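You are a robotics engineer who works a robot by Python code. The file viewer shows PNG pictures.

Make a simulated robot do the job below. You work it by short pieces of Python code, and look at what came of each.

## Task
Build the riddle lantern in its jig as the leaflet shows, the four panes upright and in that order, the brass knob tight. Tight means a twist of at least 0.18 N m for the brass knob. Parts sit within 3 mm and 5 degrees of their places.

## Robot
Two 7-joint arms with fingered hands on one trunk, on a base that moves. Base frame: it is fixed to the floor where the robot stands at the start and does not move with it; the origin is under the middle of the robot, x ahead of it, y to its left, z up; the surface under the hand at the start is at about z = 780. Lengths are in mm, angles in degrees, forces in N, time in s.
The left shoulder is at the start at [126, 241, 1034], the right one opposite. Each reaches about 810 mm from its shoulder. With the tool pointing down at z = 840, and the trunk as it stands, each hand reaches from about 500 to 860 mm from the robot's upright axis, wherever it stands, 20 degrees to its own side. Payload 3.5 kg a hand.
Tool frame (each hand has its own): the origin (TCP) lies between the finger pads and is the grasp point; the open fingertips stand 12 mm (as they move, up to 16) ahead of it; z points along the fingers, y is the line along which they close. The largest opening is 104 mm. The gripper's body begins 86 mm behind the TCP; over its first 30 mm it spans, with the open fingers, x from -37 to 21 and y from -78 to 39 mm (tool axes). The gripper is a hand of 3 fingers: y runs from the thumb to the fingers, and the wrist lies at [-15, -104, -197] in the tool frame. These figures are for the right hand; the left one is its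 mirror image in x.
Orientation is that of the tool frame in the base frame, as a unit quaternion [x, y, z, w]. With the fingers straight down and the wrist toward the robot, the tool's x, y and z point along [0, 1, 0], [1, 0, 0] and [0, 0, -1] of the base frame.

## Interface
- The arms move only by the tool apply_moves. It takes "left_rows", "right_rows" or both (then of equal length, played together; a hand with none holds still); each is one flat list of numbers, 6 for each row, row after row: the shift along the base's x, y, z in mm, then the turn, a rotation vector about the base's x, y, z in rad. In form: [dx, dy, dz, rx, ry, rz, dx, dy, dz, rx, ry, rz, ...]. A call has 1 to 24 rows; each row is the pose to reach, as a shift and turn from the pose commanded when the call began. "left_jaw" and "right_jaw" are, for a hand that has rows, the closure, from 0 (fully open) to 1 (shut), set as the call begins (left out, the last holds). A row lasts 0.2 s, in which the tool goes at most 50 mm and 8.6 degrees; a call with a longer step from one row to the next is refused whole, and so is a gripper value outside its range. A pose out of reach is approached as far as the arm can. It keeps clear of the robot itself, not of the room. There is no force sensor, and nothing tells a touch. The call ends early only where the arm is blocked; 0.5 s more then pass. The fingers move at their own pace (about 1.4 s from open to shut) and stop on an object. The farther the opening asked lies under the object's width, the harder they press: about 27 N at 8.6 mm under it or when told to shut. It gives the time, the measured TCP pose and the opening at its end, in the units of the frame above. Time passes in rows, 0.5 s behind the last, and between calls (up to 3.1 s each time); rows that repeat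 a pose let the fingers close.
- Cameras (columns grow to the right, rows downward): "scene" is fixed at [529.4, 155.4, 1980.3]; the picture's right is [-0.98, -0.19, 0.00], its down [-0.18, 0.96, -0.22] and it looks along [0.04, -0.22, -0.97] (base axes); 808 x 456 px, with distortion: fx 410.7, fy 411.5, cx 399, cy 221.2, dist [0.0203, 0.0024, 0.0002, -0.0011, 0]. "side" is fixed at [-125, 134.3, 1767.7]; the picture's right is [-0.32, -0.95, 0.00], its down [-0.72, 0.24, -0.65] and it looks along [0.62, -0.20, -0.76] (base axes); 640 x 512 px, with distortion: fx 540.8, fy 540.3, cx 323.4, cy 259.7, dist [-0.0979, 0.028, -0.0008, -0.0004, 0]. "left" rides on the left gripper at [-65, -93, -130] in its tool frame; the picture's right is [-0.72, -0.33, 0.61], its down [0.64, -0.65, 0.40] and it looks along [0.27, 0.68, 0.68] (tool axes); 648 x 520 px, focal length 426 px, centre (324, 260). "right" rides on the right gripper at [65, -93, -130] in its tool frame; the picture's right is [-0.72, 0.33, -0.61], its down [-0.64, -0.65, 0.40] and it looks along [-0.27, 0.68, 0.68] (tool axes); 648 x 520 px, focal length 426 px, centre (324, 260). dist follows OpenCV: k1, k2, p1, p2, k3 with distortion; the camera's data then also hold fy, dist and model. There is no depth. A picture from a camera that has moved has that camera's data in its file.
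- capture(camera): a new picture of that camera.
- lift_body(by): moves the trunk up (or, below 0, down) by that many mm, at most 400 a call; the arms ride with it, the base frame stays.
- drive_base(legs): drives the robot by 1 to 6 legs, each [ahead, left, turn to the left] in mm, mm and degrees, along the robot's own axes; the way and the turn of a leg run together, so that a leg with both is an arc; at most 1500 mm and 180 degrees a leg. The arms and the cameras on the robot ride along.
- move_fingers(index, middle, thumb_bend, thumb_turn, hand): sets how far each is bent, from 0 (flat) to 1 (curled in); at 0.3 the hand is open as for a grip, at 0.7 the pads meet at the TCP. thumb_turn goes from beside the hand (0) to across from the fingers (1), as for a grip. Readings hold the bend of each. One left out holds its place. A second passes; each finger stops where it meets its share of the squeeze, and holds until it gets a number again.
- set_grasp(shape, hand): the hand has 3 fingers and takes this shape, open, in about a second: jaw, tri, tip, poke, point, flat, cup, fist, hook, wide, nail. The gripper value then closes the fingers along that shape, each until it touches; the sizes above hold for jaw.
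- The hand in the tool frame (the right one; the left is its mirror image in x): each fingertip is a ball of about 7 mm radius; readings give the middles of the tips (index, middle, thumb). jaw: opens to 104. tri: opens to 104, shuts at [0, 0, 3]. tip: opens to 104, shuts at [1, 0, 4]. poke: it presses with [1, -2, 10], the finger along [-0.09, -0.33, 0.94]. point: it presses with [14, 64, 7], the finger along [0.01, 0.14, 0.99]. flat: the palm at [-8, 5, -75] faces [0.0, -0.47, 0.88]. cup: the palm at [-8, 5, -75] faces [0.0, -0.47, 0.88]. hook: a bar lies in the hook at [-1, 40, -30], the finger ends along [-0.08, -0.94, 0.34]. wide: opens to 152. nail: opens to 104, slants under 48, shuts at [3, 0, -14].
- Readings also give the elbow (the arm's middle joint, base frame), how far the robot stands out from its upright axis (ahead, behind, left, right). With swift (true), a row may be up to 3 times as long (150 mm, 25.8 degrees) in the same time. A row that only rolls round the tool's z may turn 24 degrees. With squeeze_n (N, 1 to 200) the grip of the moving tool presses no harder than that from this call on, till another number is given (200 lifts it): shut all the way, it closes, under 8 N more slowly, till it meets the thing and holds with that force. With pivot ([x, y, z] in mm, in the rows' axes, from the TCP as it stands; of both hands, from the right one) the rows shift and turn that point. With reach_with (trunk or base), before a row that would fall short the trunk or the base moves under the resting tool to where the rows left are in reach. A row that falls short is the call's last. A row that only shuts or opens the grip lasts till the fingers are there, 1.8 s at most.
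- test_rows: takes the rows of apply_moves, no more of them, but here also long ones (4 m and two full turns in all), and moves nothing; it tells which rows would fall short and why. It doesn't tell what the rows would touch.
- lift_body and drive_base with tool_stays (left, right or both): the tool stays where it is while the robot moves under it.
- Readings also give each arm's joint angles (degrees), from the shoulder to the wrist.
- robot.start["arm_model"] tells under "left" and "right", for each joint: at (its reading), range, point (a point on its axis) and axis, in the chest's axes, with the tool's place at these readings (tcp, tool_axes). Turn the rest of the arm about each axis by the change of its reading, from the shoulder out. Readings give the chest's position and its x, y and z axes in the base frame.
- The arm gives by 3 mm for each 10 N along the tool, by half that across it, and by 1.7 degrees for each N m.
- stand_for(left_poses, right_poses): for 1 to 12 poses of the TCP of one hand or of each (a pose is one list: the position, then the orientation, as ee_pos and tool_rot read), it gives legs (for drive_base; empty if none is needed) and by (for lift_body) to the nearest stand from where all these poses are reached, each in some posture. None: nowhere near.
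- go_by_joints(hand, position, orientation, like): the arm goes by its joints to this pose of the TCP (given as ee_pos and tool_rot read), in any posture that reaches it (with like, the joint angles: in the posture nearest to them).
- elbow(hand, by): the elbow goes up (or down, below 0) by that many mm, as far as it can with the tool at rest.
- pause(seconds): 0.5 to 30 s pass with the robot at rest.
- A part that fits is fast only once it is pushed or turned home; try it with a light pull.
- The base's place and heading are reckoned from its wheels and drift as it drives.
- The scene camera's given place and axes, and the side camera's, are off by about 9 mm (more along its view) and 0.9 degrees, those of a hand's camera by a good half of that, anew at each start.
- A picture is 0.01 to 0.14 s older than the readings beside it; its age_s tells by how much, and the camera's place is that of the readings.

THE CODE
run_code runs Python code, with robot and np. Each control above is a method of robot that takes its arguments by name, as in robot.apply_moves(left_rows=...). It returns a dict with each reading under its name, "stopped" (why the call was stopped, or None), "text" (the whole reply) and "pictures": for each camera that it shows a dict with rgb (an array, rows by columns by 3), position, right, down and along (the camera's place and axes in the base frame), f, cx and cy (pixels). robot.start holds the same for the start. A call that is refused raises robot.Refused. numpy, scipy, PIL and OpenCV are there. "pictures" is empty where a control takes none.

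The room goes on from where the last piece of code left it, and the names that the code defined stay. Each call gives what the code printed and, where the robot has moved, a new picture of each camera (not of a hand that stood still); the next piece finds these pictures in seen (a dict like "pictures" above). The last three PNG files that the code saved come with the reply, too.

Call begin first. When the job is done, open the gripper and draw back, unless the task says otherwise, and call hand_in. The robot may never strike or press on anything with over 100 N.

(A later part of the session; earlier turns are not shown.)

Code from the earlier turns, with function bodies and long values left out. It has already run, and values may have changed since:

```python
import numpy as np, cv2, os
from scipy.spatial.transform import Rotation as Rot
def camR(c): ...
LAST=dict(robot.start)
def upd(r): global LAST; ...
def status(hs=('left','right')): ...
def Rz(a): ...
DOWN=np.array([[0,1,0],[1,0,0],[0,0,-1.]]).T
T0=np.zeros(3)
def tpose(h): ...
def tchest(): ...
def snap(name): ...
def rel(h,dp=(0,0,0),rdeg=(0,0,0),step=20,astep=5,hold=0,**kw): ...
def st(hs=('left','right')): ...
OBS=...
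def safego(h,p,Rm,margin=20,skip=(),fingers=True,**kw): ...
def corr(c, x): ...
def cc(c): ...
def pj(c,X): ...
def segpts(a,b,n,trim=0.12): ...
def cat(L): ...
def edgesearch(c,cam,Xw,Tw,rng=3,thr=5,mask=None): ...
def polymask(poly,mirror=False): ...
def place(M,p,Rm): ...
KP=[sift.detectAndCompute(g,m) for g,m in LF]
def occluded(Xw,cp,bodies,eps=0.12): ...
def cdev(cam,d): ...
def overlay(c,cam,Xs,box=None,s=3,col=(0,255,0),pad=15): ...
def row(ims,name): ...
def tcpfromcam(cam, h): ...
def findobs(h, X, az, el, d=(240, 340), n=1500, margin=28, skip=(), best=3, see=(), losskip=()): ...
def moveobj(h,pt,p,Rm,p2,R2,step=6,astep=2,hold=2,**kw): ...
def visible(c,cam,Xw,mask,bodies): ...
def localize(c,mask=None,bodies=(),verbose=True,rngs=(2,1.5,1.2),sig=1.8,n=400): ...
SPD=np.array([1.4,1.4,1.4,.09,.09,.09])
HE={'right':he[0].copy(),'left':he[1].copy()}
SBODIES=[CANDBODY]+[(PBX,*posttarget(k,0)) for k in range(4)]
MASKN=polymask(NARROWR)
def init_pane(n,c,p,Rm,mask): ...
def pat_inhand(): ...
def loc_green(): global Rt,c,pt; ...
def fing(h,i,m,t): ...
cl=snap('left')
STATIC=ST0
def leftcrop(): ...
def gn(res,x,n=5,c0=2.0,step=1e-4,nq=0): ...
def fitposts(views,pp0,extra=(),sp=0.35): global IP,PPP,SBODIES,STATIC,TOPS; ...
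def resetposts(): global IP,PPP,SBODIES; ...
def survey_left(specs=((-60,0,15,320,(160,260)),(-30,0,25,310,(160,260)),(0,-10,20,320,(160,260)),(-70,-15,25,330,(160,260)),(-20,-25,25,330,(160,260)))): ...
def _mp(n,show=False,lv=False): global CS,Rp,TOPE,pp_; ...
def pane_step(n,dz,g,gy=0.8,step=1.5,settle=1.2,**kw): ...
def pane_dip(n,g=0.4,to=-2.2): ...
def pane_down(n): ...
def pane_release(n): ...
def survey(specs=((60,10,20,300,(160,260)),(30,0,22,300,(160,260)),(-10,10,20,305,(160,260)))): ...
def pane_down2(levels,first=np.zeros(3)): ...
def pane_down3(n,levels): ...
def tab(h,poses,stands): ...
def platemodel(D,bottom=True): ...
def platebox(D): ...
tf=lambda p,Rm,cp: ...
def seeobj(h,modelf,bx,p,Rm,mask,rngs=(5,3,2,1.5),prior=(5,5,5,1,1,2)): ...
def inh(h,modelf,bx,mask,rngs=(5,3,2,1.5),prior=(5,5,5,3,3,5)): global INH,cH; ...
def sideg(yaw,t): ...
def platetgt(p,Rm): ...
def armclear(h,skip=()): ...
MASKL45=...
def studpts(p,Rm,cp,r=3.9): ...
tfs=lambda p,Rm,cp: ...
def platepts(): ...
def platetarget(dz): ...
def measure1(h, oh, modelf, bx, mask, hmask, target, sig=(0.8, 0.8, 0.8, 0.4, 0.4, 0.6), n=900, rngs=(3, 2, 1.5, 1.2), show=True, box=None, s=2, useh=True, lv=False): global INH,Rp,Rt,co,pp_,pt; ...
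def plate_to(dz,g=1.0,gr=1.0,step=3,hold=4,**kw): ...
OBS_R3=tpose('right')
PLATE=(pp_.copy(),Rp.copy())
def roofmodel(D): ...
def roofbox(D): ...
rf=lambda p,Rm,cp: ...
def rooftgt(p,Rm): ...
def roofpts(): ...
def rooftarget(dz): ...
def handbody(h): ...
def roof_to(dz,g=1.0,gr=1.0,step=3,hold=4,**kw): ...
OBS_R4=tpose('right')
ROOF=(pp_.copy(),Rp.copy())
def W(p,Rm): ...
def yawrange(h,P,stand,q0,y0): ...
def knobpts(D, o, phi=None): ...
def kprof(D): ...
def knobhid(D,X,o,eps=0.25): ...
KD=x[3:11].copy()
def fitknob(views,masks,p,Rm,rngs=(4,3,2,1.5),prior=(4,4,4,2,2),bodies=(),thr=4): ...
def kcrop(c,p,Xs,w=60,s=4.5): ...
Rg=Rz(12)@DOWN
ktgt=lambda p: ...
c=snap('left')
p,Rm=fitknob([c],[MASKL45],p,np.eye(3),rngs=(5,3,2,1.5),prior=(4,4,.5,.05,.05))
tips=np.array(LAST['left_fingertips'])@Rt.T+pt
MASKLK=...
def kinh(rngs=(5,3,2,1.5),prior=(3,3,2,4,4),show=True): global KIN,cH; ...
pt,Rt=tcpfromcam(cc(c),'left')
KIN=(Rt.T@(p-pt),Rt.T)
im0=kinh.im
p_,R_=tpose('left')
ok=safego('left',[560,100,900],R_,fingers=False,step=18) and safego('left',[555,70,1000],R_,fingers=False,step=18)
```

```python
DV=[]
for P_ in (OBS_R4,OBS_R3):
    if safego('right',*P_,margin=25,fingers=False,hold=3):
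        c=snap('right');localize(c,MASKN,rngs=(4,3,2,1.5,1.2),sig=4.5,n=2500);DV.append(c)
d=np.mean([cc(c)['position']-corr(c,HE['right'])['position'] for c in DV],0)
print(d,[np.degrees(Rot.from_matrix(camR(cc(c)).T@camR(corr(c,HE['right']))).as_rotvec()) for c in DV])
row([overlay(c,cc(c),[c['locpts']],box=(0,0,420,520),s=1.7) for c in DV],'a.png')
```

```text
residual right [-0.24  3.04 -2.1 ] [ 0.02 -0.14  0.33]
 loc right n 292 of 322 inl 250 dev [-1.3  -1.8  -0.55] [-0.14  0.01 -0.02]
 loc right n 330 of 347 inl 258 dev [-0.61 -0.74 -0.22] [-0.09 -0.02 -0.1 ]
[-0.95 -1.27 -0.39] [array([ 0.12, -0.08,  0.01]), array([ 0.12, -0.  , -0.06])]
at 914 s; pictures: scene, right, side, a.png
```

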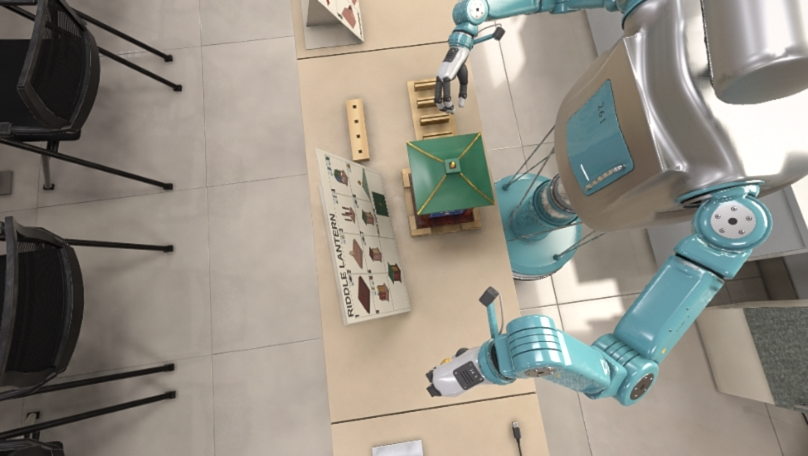

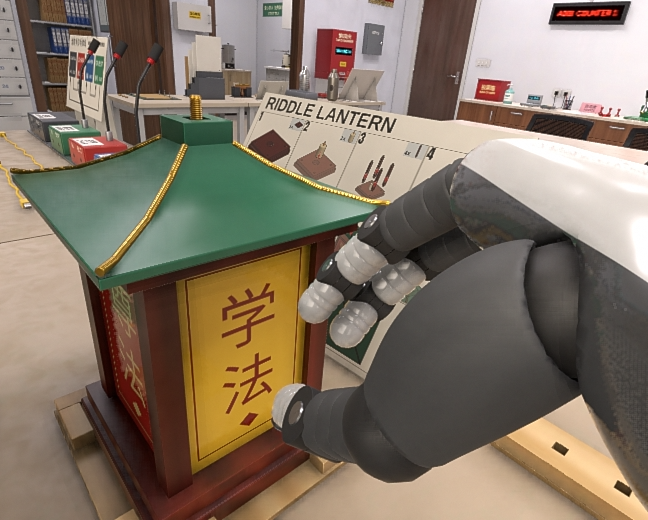

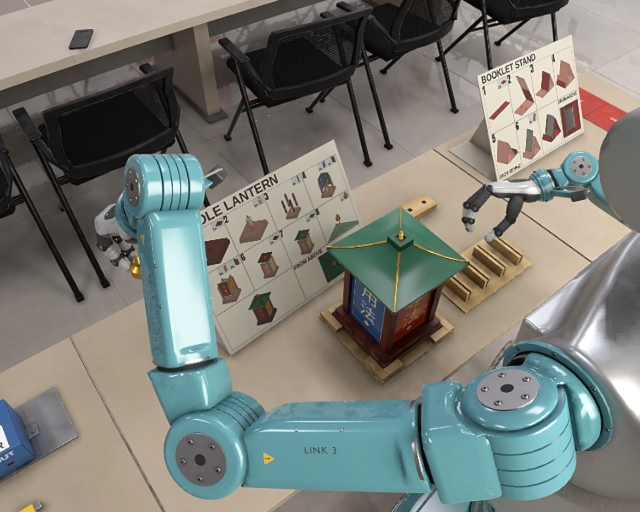

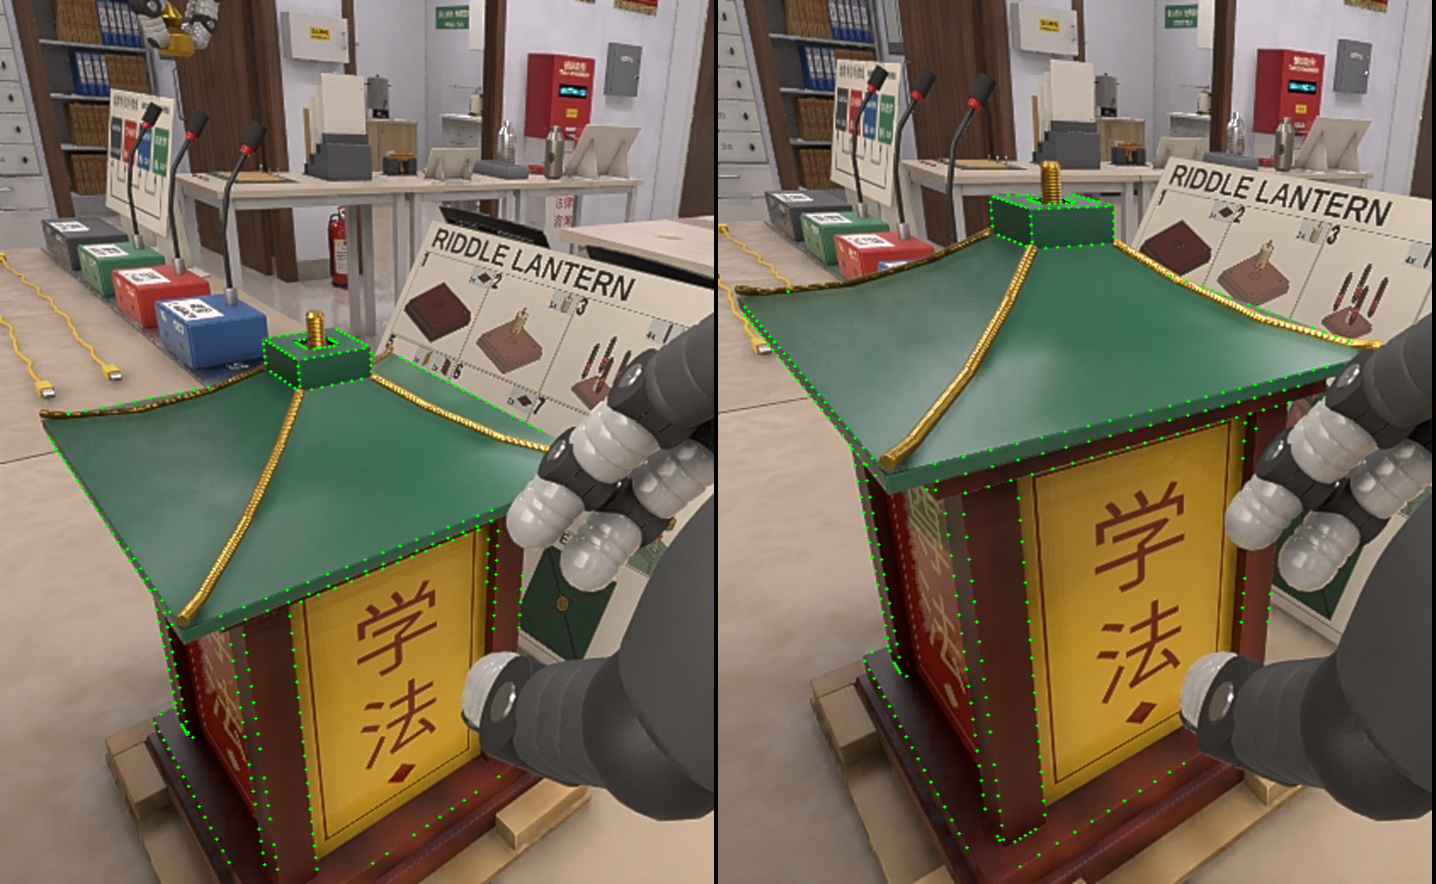

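```python
T0=T0+np.array([-2.3,-0.4,0])
STUD=np.r_[PLATE[0][:2],PLATE[0][2]+68.5];print(STUD,ROOF[0])
OBS['tmpH']=((235,-490,1170),(515,-210,1400));OBS['tmpF']=((310,-415,1060),(440,-285,1170))
o=findobs('right',STUD+[0,0,5],(-115,-80),(-2,10),d=(190,290),n=9000,margin=26,best=5,see=[STUD+[0,0,85],STUD-[0,0,40],STUD+[-40,0,0],STUD+[40,0,0]],losskip=('tmpF','peg','cap','roofin2'))
```

```text
[ 374.01 -351.21 1073.51] [ 373.76 -351.19 1059.33]
obs [ 461.76 -451.16 1031.92] cam [ 389.32 -599.16 1083.12] cl 28.0 marg 34 rpy [ 39.19 -39.17  52.8 ] (np.float64(4.0), 'roofin') every row is in reach right fingertips at the last pose, as now bent (base frame): [[582.0, -262.0, 
obs [ 411.87 -490.98 1053.93] cam [ 269.24 -580.99 1090.4 ] cl 27.7 marg 34 rpy [ 19.68 -44.93  38.19] (np.float64(27.7), 'tmpH') every row is in reach right fingertips at the last pose, as now bent (base frame): [[552.0, -315.0, 
obs [ 394.73 -505.69 1045.47] cam [ 262.58 -612.35 1076.01] cl 47.9 marg 43 rpy [ 43.33 -45.73  24.62] (np.float64(32.3), 'roofin') every row is in reach right fingertips at the last pose, as now bent (base frame): [[543.0, -337.0, 
obs [ 421.68 -485.45 1042.75] cam [ 310.4  -612.38 1078.49] cl 29.3 marg 46 rpy [ 40.97 -44.32  36.39] (np.float64(23.4), 'roofin') every row is in reach right fingertips at the last pose, as now bent (base frame): [[559.0, -308.0, 
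obs [ 398.15 -486.33 1056.76] cam [ 273.86 -597.71 1100.57] cl 36.9 marg 42 rpy [ 53.21 -38.48  18.87] (np.float64(28.5), 'roofin') every row is in reach right fingertips at the last pose, as now bent (base frame): [[542.0, -318.0, 
122 candidates
at 914 s; pictures: scene, side
```

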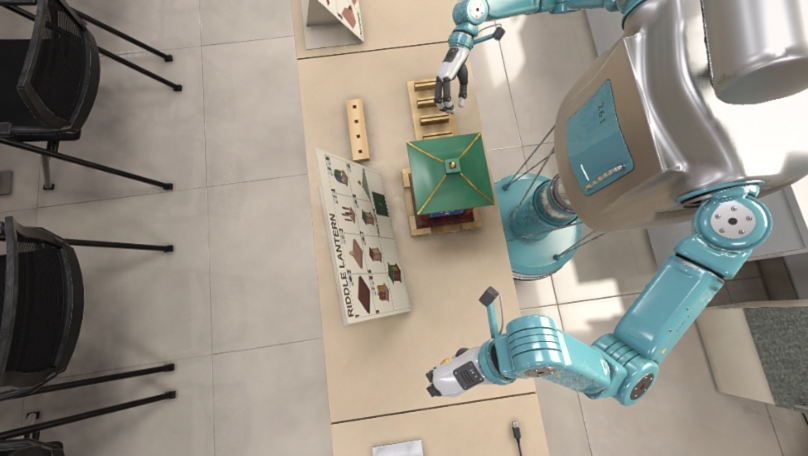

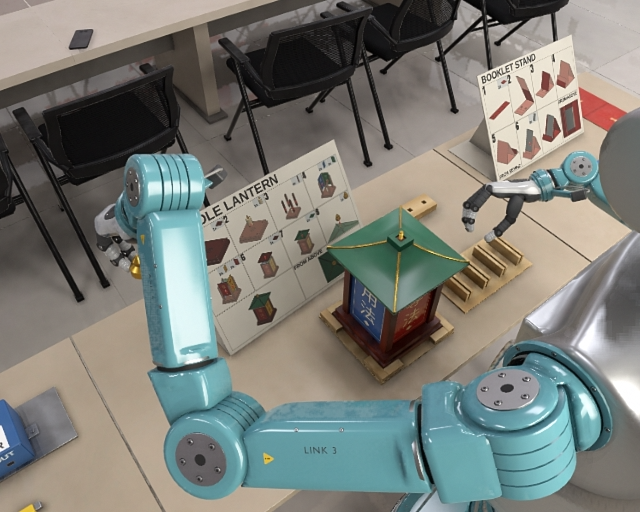

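```python
OBS_R5=o[2]
ok=safego('right',OBS_R5[0]+[0,-30,0],OBS_R5[1],margin=30) and safego('right',*OBS_R5,margin=30)
OBS.pop('tmpH');OBS.pop('tmpF')
for w,y in (((470,-80,1180),10),((430,-230,1175),-5),((372.5,-353,1165),-12)):
    ok=ok and safego('left',w,Rz(y)@DOWN,margin=25,fingers=False,step=18,astep=4,hold=1);print(ok,np.round(LAST['left_joint angles']),armclear('left'))
upd(robot.pause(seconds=0.5))
p,Rm=kinh();cr=snap('right');localize(cr,MASKN)
u,v=pj(cc(cr),p[None])[0].astype(int);print(u,v)
row([cv2.resize(cr['rgb'][max(v-80,0):v+40,u-65:u+65],None,fx=7,fy=7,interpolation=cv2.INTER_CUBIC),kinh.im],'a.png')
```

```text
True [  70.   39.  -38.  105.   44. -106.   46.] (296, 'signs')
  residual left [0.11 2.37 0.9 ] [-0.22  0.13 -0.37]
True [  78.   28.  -55.  112.   50. -105.   58.] (272, 'roofin')
True [  87.   14.  -70.  112.   54. -102.   73.] (248, 'peg')
knob [ 370.76 -348.9  1150.01] axis [-1.51 -2.64] band centre in tool [ 0.84 -1.51  2.94] axis in tool [-3.17 -1.02] n [38] inl 0.79 sd [0.38 0.13 0.53 0.4  0.64]
 loc right n 145 of 151 inl 123 dev [ 0.39 -1.26  0.17] [-0.06  0.   -0.15]
116 95
at 923 s; pictures: scene, right, left, side, a.png
```

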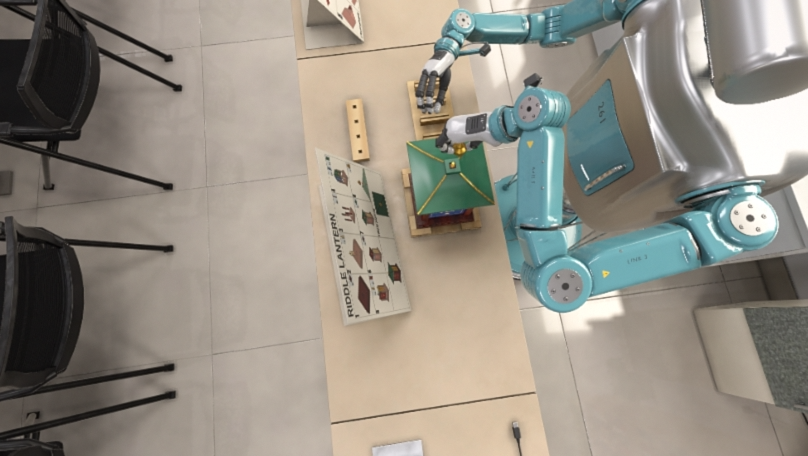

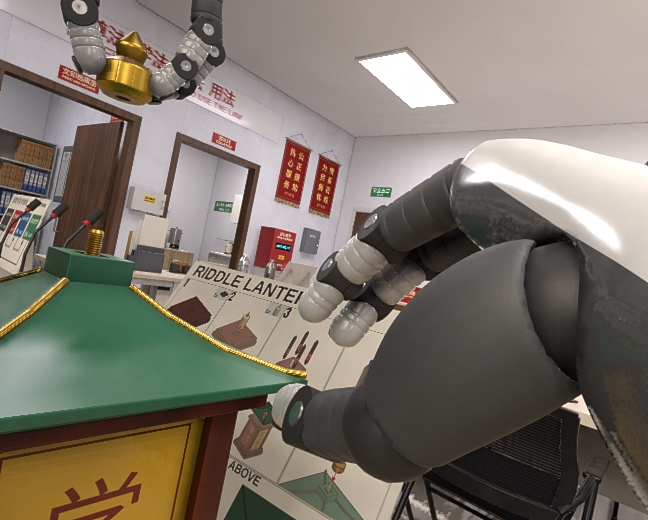

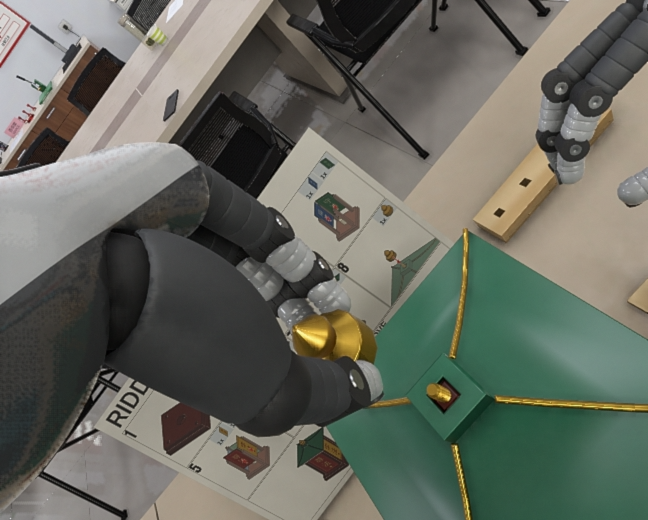

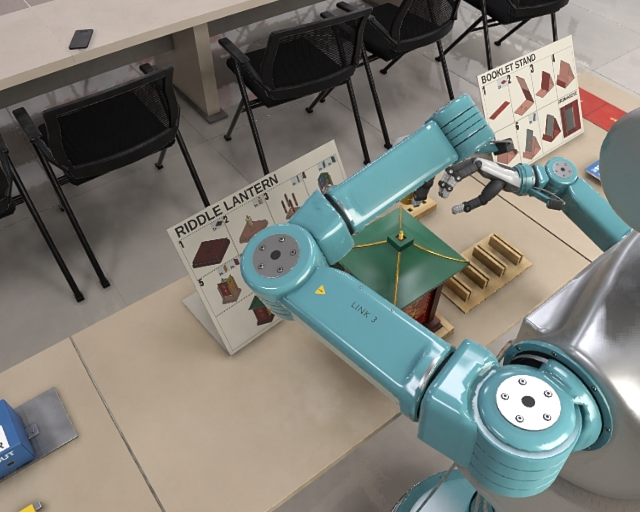

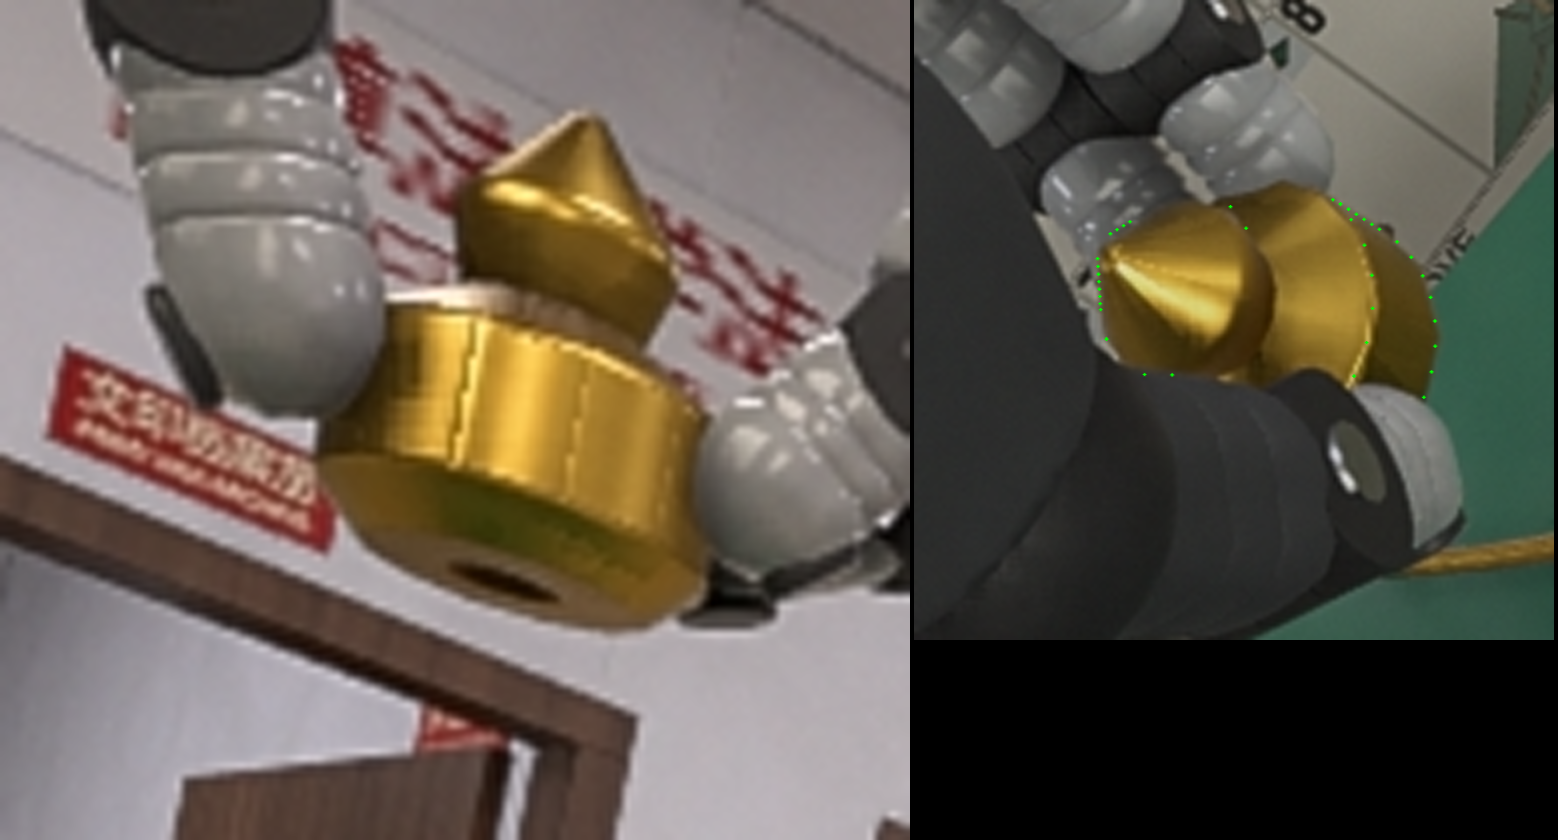

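```python
def knobpts2(D,o):
    # D: r0,h0,rn,hn,rb,hb,H,zb,rf ; fixed number of points
    A=knobpts(D[:8],o);a0=np.arctan2(o[1],o[0]);L=[A];rf,zb,r0=D[8],D[7],D[0]
    for (r,z),aa in (((rf,0),a0+np.arange(20)*2*np.pi/20),((4.2,0),a0+np.arange(8)*2*np.pi/8)):
        L.append((np.c_[r*np.cos(aa),r*np.sin(aa),z+0*aa],np.c_[-np.sin(aa),np.cos(aa),0*aa]))
    d=np.hypot(o[0],o[1]);k=(r0-rf)/zb;da=np.arccos(np.clip((rf+k*o[2])/d,-.999,.999))
    for a in (a0-da,a0+da): L.append(segpts((rf*np.cos(a),rf*np.sin(a),0),(r0*np.cos(a),r0*np.sin(a),zb),3,0.2))
    return cat(L)
def knobhid2(D,X,o,eps=0.25):
    P=np.vstack([[D[8],0],kprof(D[:8])]);d=(o-X);d/=np.linalg.norm(d,axis=1)[:,None];Q=X[:,None]+d[:,None]*np.linspace(0.4,45,120)[None,:,None]
    return ((Q[...,2]>0.03)&(Q[...,2]<P[-1,1])&(np.hypot(Q[...,0],Q[...,1])<np.interp(Q[...,2],P[:,1],P[:,0])-eps)).any(1)
def fingerhid(X,cp,h='left',r=8.0):
    p,Rm=tpose(h);tips=np.array(LAST[h+'_fingertips']);S_=[]
    for t,dv in zip(tips,([0,.62,-.78],[0,.62,-.78],[0,-.35,-.94])): S_+=[t+np.array(dv)*s for s in np.linspace(0,30,9)]
    S_=np.array(S_)@Rm.T+p;d=X-cp;L=np.linalg.norm(d,axis=1);d=d/L[:,None];t=(S_-cp)@d.T
    return ((np.linalg.norm((S_-cp)[:,None]-t[...,None]*d[None],axis=2)<r)&(t<L[None]+3)).any(0)
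def studsil(cp,z0=56,z1=66.5):
    p,Rm=PLATE;o=(cp-p)@Rm;a0=np.arctan2(o[1],o[0]);r=3.9;da=np.arccos(r/np.hypot(o[0],o[1]))
    return place(cat([segpts((r*np.cos(a),r*np.sin(a),z0),(r*np.cos(a),r*np.sin(a),z1),9,0.03) for a in (a0-da,a0+da)]),p,Rm)
KD2=np.r_[KD,12.0];ROOFM=cat([STATIC['roof']])
def measK(fitD=False,rngs=(3,2,1.5,1.2),show=True,maskl=None,use=(1,1),tilt=3):
    global KIN,KP,KR_,cl,cr,KD2,KE
    maskl=MASKLK if maskl is None else maskl
    cl=snap('left');cr=snap('right');views=[cl,cr];masks=[maskl,MASKN];pt,Rt=tpose('left')
    p0,R0_=pt+Rt@KIN[0],Rt@KIN[1];kb=(np.array([[[-16,-16,-1],[16,16,40.]]]),p0,R0_)
    for c,m in zip(views,masks): localize(c,m,bodies=[kb],verbose=False)
    pt,Rt=tcpfromcam(cc(cl),'left');p0,R0_=pt+Rt@KIN[0],Rt@KIN[1]
    cams0=[cc(c) for c in views];nom=[corr(c,HE[c['name']]) for c in views]
    d0=[np.r_[camR(b)@(a['position']-b['position']),np.degrees(Rot.from_matrix(camR(a)@camR(b).T).as_rotvec())] for a,b in zip(cams0,nom)]
    XS,TS=cat(list(STATIC.values())+[studsil(cams0[1]['position'])]);ns=len(XS)-18
    x=np.zeros(26);po=lambda x:(p0+x[:3],Rot.from_rotvec(np.radians(np.r_[x[3:5],0])).as_matrix()@R0_);cms=lambda x:[cdev(cams0[0],x[5:11]),cdev(cams0[1],x[11:17])]
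    def mod(x,j): P_,R_=po(x);return place(knobpts2(KD2+x[17:],(cams0[j]['position']-P_)@R_),P_,R_)
    for rng in rngs:
        E=[];ES=[];P_,R_=po(x);kb=(kb[0],P_,R_)
        for j,(c,cam,m) in enumerate(zip(views,cms(x),masks)):
            Xw,Tw=mod(x,j);q,n_,ok=edgesearch(c,cam,Xw,Tw,rng=rng,mask=m,thr=5);cp=cam['position']
            ok&=~knobhid2(KD2+x[17:],(Xw-P_)@R_,(cp-P_)@R_)&~occluded(Xw,cp,SBODIES[-1:])&bool(use[j])
            if j: ok&=~fingerhid(Xw,cp)
            E.append((q,n_,ok))
            q,n_,ok=edgesearch(c,cam,XS,TS,rng=1.2,mask=m);vis=visible(c,cam,XS,m,SBODIES+[kb])
            vis[ns:]=(XS[ns:,2]<P_[2]-1.5) if j else False
            ok&=vis&~fingerhid(XS,cp,r=10);ES.append((q,n_,ok))
        def res(x):
            cams=cms(x)
            return np.concatenate([((pj(cam,mod(x,j)[0][ok])-q[ok])*n_[ok]).sum(1)/0.5 for j,(cam,(q,n_,ok)) in enumerate(zip(cams,E)) if ok.any()]+[((pj(cam,XS[ok])-q[ok])*n_[ok]).sum(1)/0.4 for cam,(q,n_,ok) in zip(cams,ES)]+[1.5*(x[5:11]+d0[0])/SPD,1.5*(x[11:17]+d0[1])/SPD,x[:3]/4,x[3:5]/tilt,x[17:]/(np.array([.3,1,.5,1,.5,1,1,1,1]) if fitD else 1e-3)])
        x,sd_,r0=gn(res,x,3,c0=max(1.5,rng*0.8),nq=26)
    KP,KR_=po(x);cl['fit'],cr['fit']=cms(x);pt,Rt=tcpfromcam(cc(cl),'left');KIN=(Rt.T@(KP-pt),Rt.T@KR_)
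    KE=np.r_[KP-STUD,np.degrees(KR_[:2,2])]
    print('%.0f'%LAST['clock'],'foot-stud',KE[:3],'axis',KE[3:],'in tool',KIN[0]+KIN[1]@[0,0,12],np.degrees(KIN[1][:2,2]),'n',[int(e[2].sum()) for e in E+ES],'inl %.2f'%(np.abs(r0)<1.5).mean(),'sd',sd_[:5])
    measK.ims=[kcrop(c,KP-[0,0,8*j],[mod(x,j)[0][E[j][2]],XS[ES[j][2]]],w=w,s=s) for j,(c,w,s) in enumerate(((cl,85,4),(cr,56,6)))]
    if fitD: KD2=KD2+x[17:];print(KD2,sd_[17:])
    if show: row(measK.ims,'a.png')
pt,Rt=tpose('left');foot=pt+Rt@KIN[0]
rel('left',STUD+[0,0,22]-foot,step=8,hold=3)
measK(fitD=True,rngs=(5,4,3,2,1.5,1.2))
```

```text
925 foot-stud [ 2.43  1.24 22.56] axis [-1.55 -2.71] in tool [ 1.53 -0.42  2.97] [-3.12 -1.02] n [40, 76, 93, 163] inl 0.87 sd [0.13 0.15 0.08 0.28 0.26]
[14.39 15.94  6.29 20.62  8.49 28.54 38.6   3.85 12.26] [0.11 0.13 0.48 0.35 0.08 0.14 0.19 0.11 0.18]
at 925 s; pictures: scene, left, side, a.png
```

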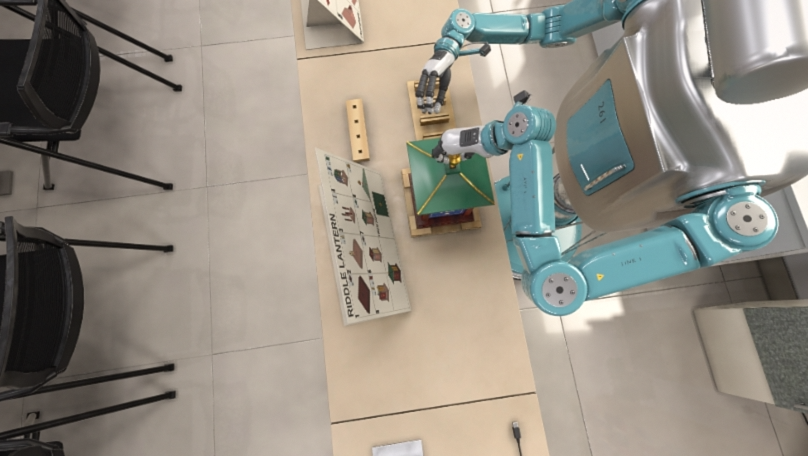

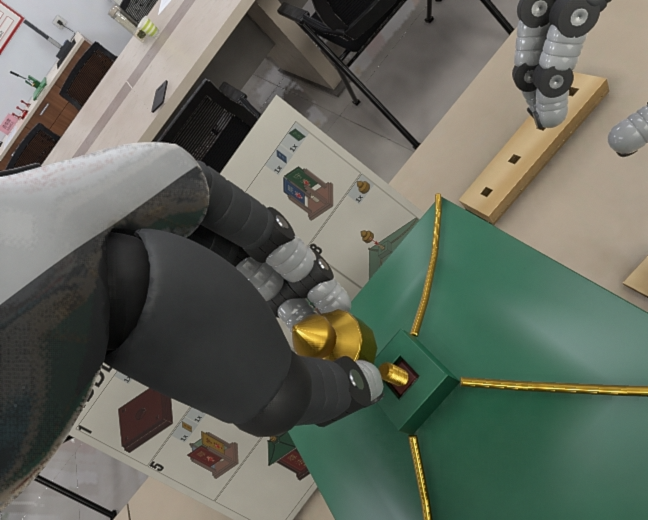

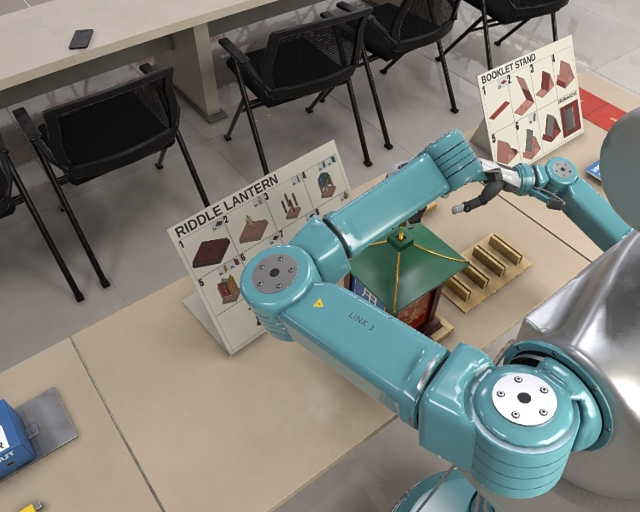

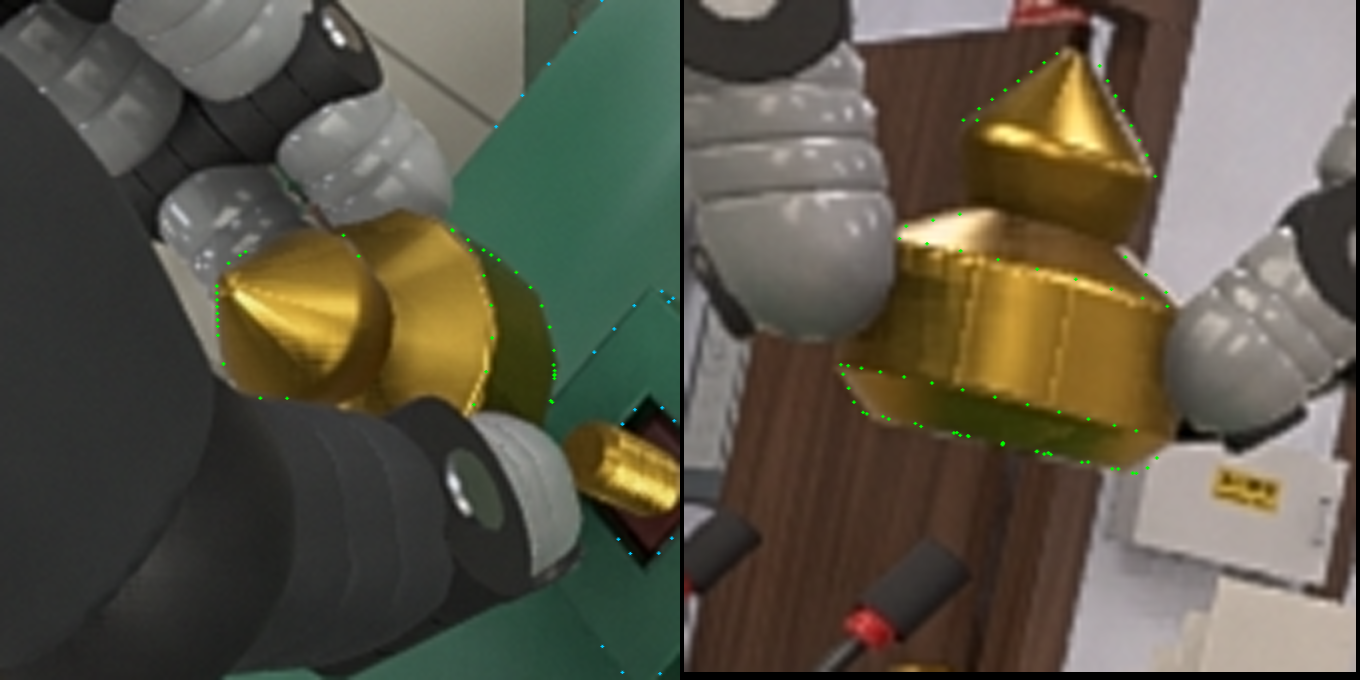

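```python
def knob_to(dz,g=1.0,gr=1.0,step=2,hold=3,**kw):
    a=KR_[:,2];rv=gr*np.cross(a,[0,0,1.])
    if np.degrees(np.linalg.norm(rv))<0.3: rv*=0
    moveobj('left',tpose('left')[0],KP,np.eye(3),KP+[-g*KE[0],-g*KE[1],dz-KE[2]],Rot.from_rotvec(rv).as_matrix(),step=step,astep=1,hold=hold);measK(**kw)
knob_to(12,step=2.5);knob_to(6,g=0.8,gr=0.7)
```

```text
927 foot-stud [ 0.57 -0.1  12.54] axis [-0.44 -0.79] in tool [ 1.6  -0.52  2.83] [-3.64 -1.12] n [44, 79, 79, 161] inl 0.83 sd [0.11 0.1  0.06 0.2  0.22]
928 foot-stud [-0.67  0.38  6.14] axis [0.64 0.6 ] in tool [ 1.57 -0.57  3.11] [-3.19 -0.84] n [42, 76, 70, 160] inl 0.82 sd [0.11 0.1  0.06 0.21 0.24]
at 928 s; pictures: scene, left, side, a.png
```

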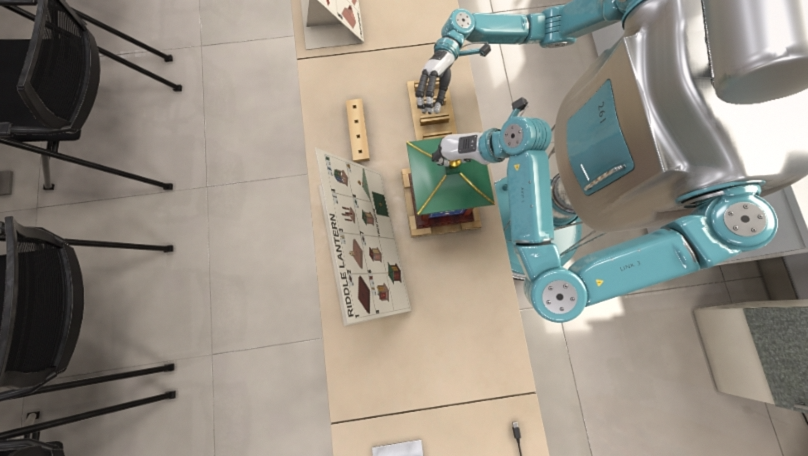

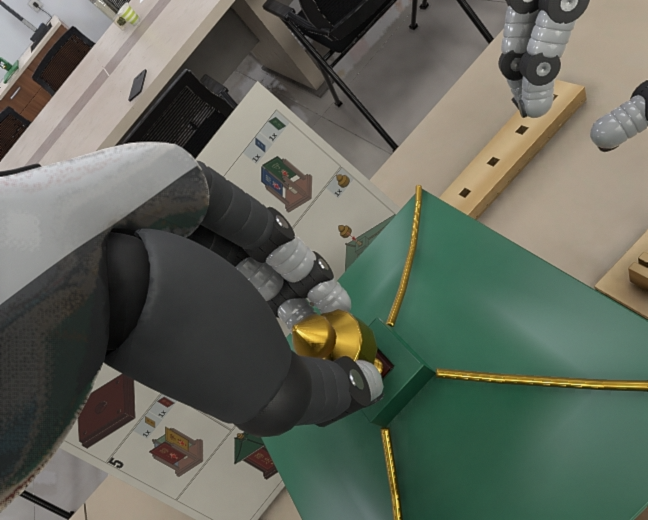

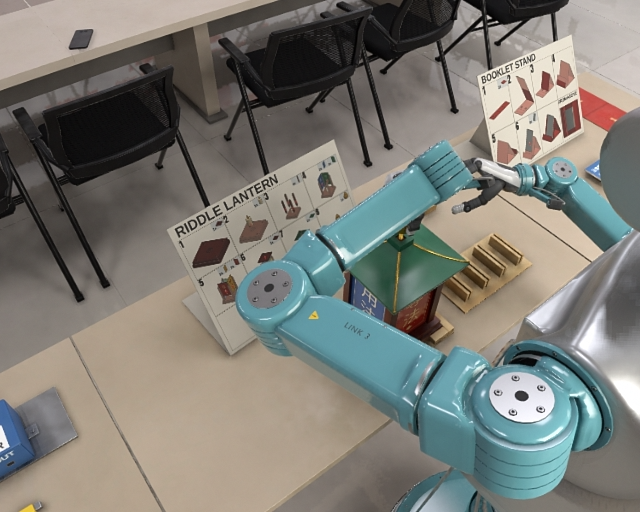

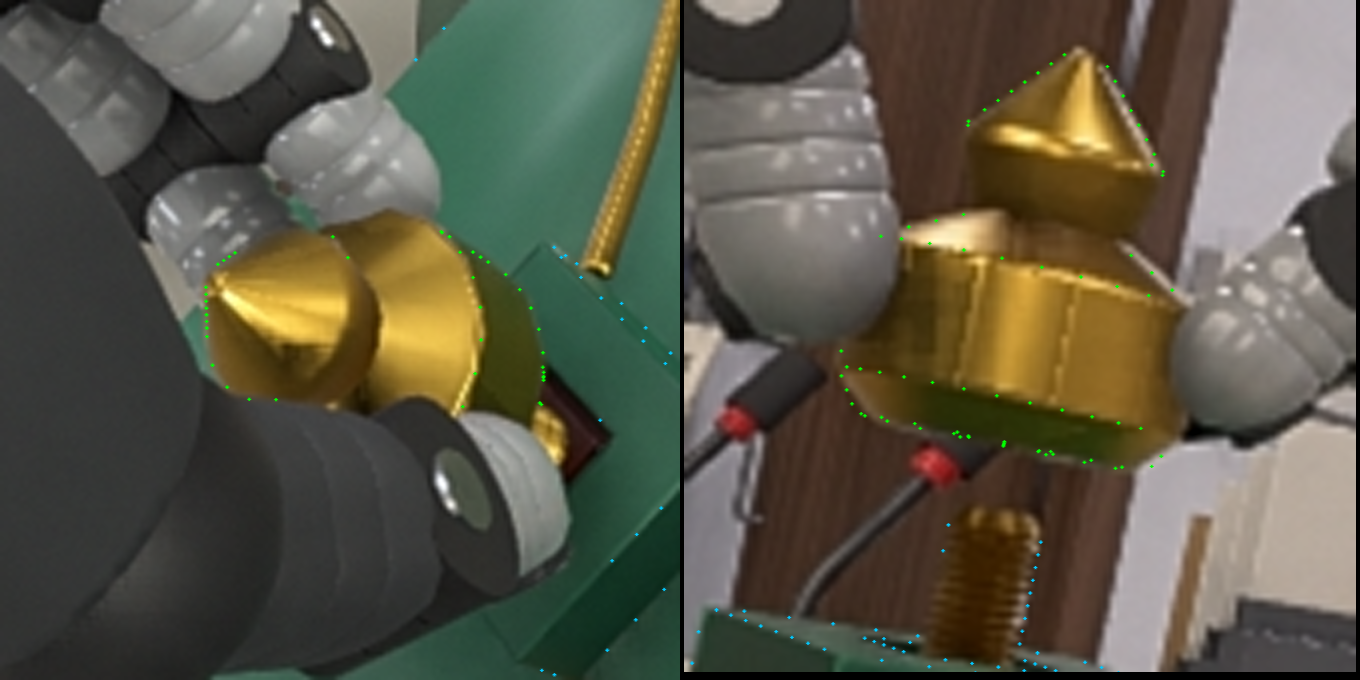

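```python
knob_to(1.8,g=0.8,gr=0.4,step=1.2)
if np.hypot(*KE[:2])>0.55: knob_to(1.5,g=0.7,gr=0,step=1)
im0=measK.ims[1];z0=tpose('left')[0][2]-KE[2]
if np.hypot(*KE[:2])<0.8:
    knob_to(-2.5,g=0.4,gr=0,step=0.8);print('tcp says',tpose('left')[0][2]-z0,LAST['left_fingertips'])
row([im0,measK.ims[1]],'a.png')
```

```text
930 foot-stud [0.65 0.28 1.34] axis [-0.02  0.21] in tool [ 1.57 -0.57  3.12] [-3.15 -0.89] n [44, 66, 65, 161] inl 0.83 sd [0.11 0.1  0.07 0.23 0.23]
931 foot-stud [-0.18 -0.58  1.75] axis [-0.5  -0.03] in tool [ 1.58 -0.49  2.97] [-3.48 -1.33] n [45, 65, 62, 165] inl 0.85 sd [0.11 0.1  0.07 0.23 0.23]
932 foot-stud [-0.22  0.33 -2.37] axis [ 0.29 -0.77] in tool [ 1.72 -0.82  2.9 ] [-4.02 -0.36] n [41, 62, 57, 161] inl 0.83 sd [0.12 0.1  0.07 0.24 0.25]
tcp says -3.545651155333644 [[-6.5, 15.3, 4.8], [10.5, 15.8, 3.7], [-2.4, -19.8, 4.2]]
at 933 s; pictures: scene, left, side, a.png
```

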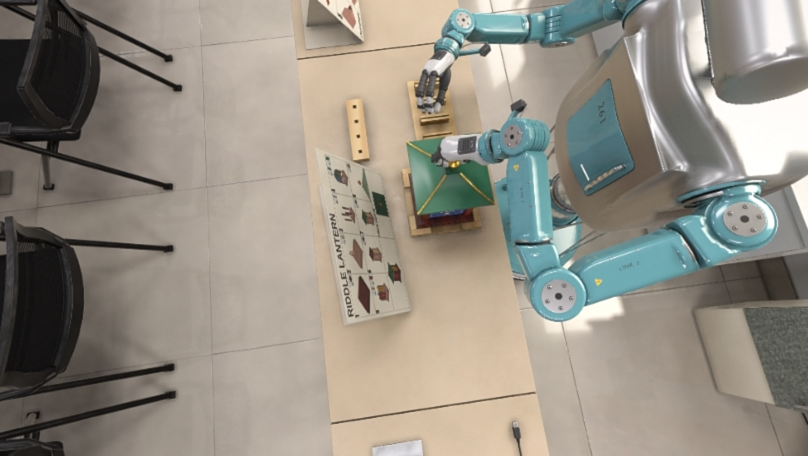

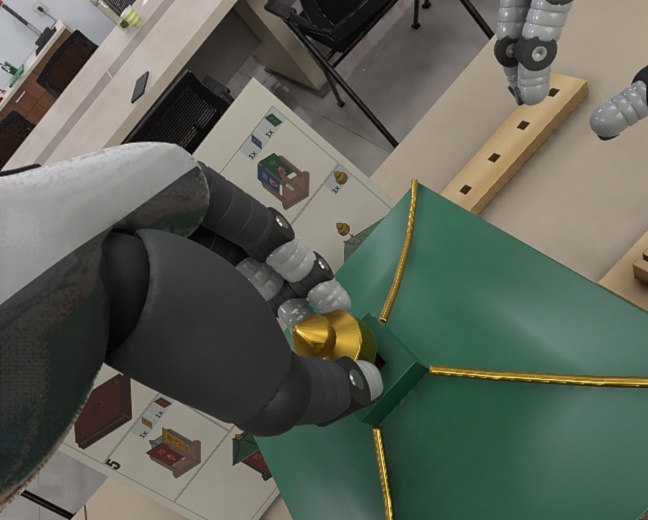

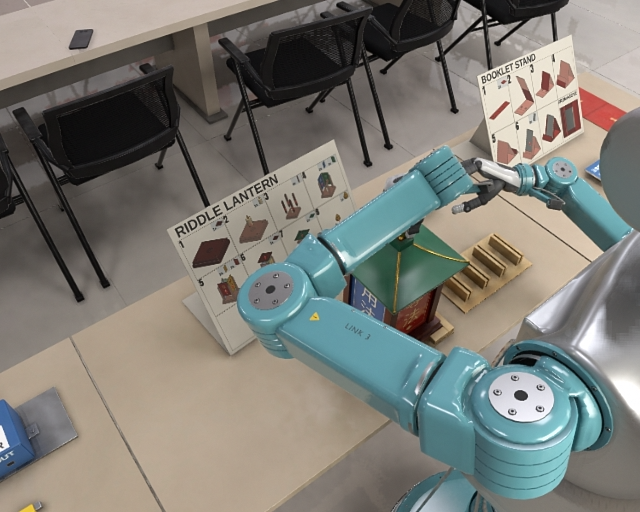

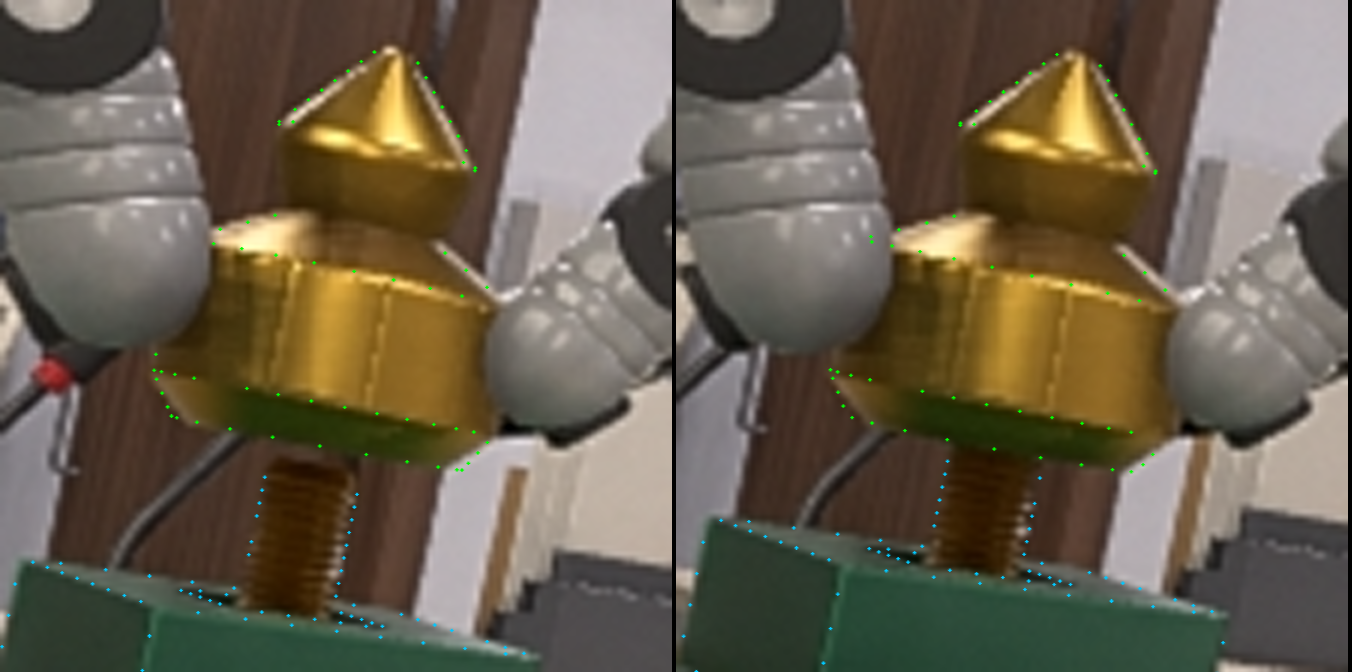

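```python
ims=[]
for k in range(5):
    h=KE[2];knob_to(h-2,g=0.3,gr=0,step=0.7,show=False);print('   tcp says',tpose('left')[0][2]-z0,LAST['left_fingertips']);ims.append(measK.ims[1])
    if KE[2]>h-1.0: print('stopped');break
row(ims[-2:],'a.png')
```

```text
934 foot-stud [ 0.01  0.37 -4.39] axis [ 0.04 -0.63] in tool [ 1.75 -0.83  2.94] [-3.95 -0.68] n [43, 62, 58, 161] inl 0.85 sd [0.12 0.1  0.07 0.24 0.24]
   tcp says -4.2456511553336895 [[-6.5, 15.3, 4.8], [10.5, 15.8, 3.7], [-2.4, -19.8, 4.2]]
935 foot-stud [-0.03  0.21 -6.22] axis [ 0.24 -0.23] in tool [ 1.64 -0.8   2.99] [-3.51 -0.55] n [42, 63, 55, 156] inl 0.84 sd [0.11 0.1  0.07 0.24 0.24]
   tcp says -5.345651155333599 [[-6.5, 15.3, 4.8], [10.5, 15.8, 3.7], [-2.4, -19.8, 4.2]]
936 foot-stud [-0.7   0.3  -8.88] axis [ 0.6  -1.12] in tool [ 1.64 -0.81  3.12] [-4.29 -0.02] n [42, 65, 56, 151] inl 0.82 sd [0.11 0.1  0.07 0.23 0.23]
   tcp says -9.045651155333644 [[-6.5, 15.3, 4.8], [10.5, 15.8, 3.7], [-2.4, -19.8, 4.2]]
938 foot-stud [-0.65  0.45 -9.06] axis [ 0.86 -0.98] in tool [ 1.79 -0.93  2.83] [-4.13  0.23] n [42, 62, 56, 154] inl 0.83 sd [0.11 0.11 0.07 0.24 0.24]
   tcp says -9.545651155333644 [[-6.5, 15.3, 4.8], [10.5, 15.8, 3.7], [-2.4, -19.8, 4.2]]
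stopped
at 938 s; pictures: scene, left, side, a.png
```

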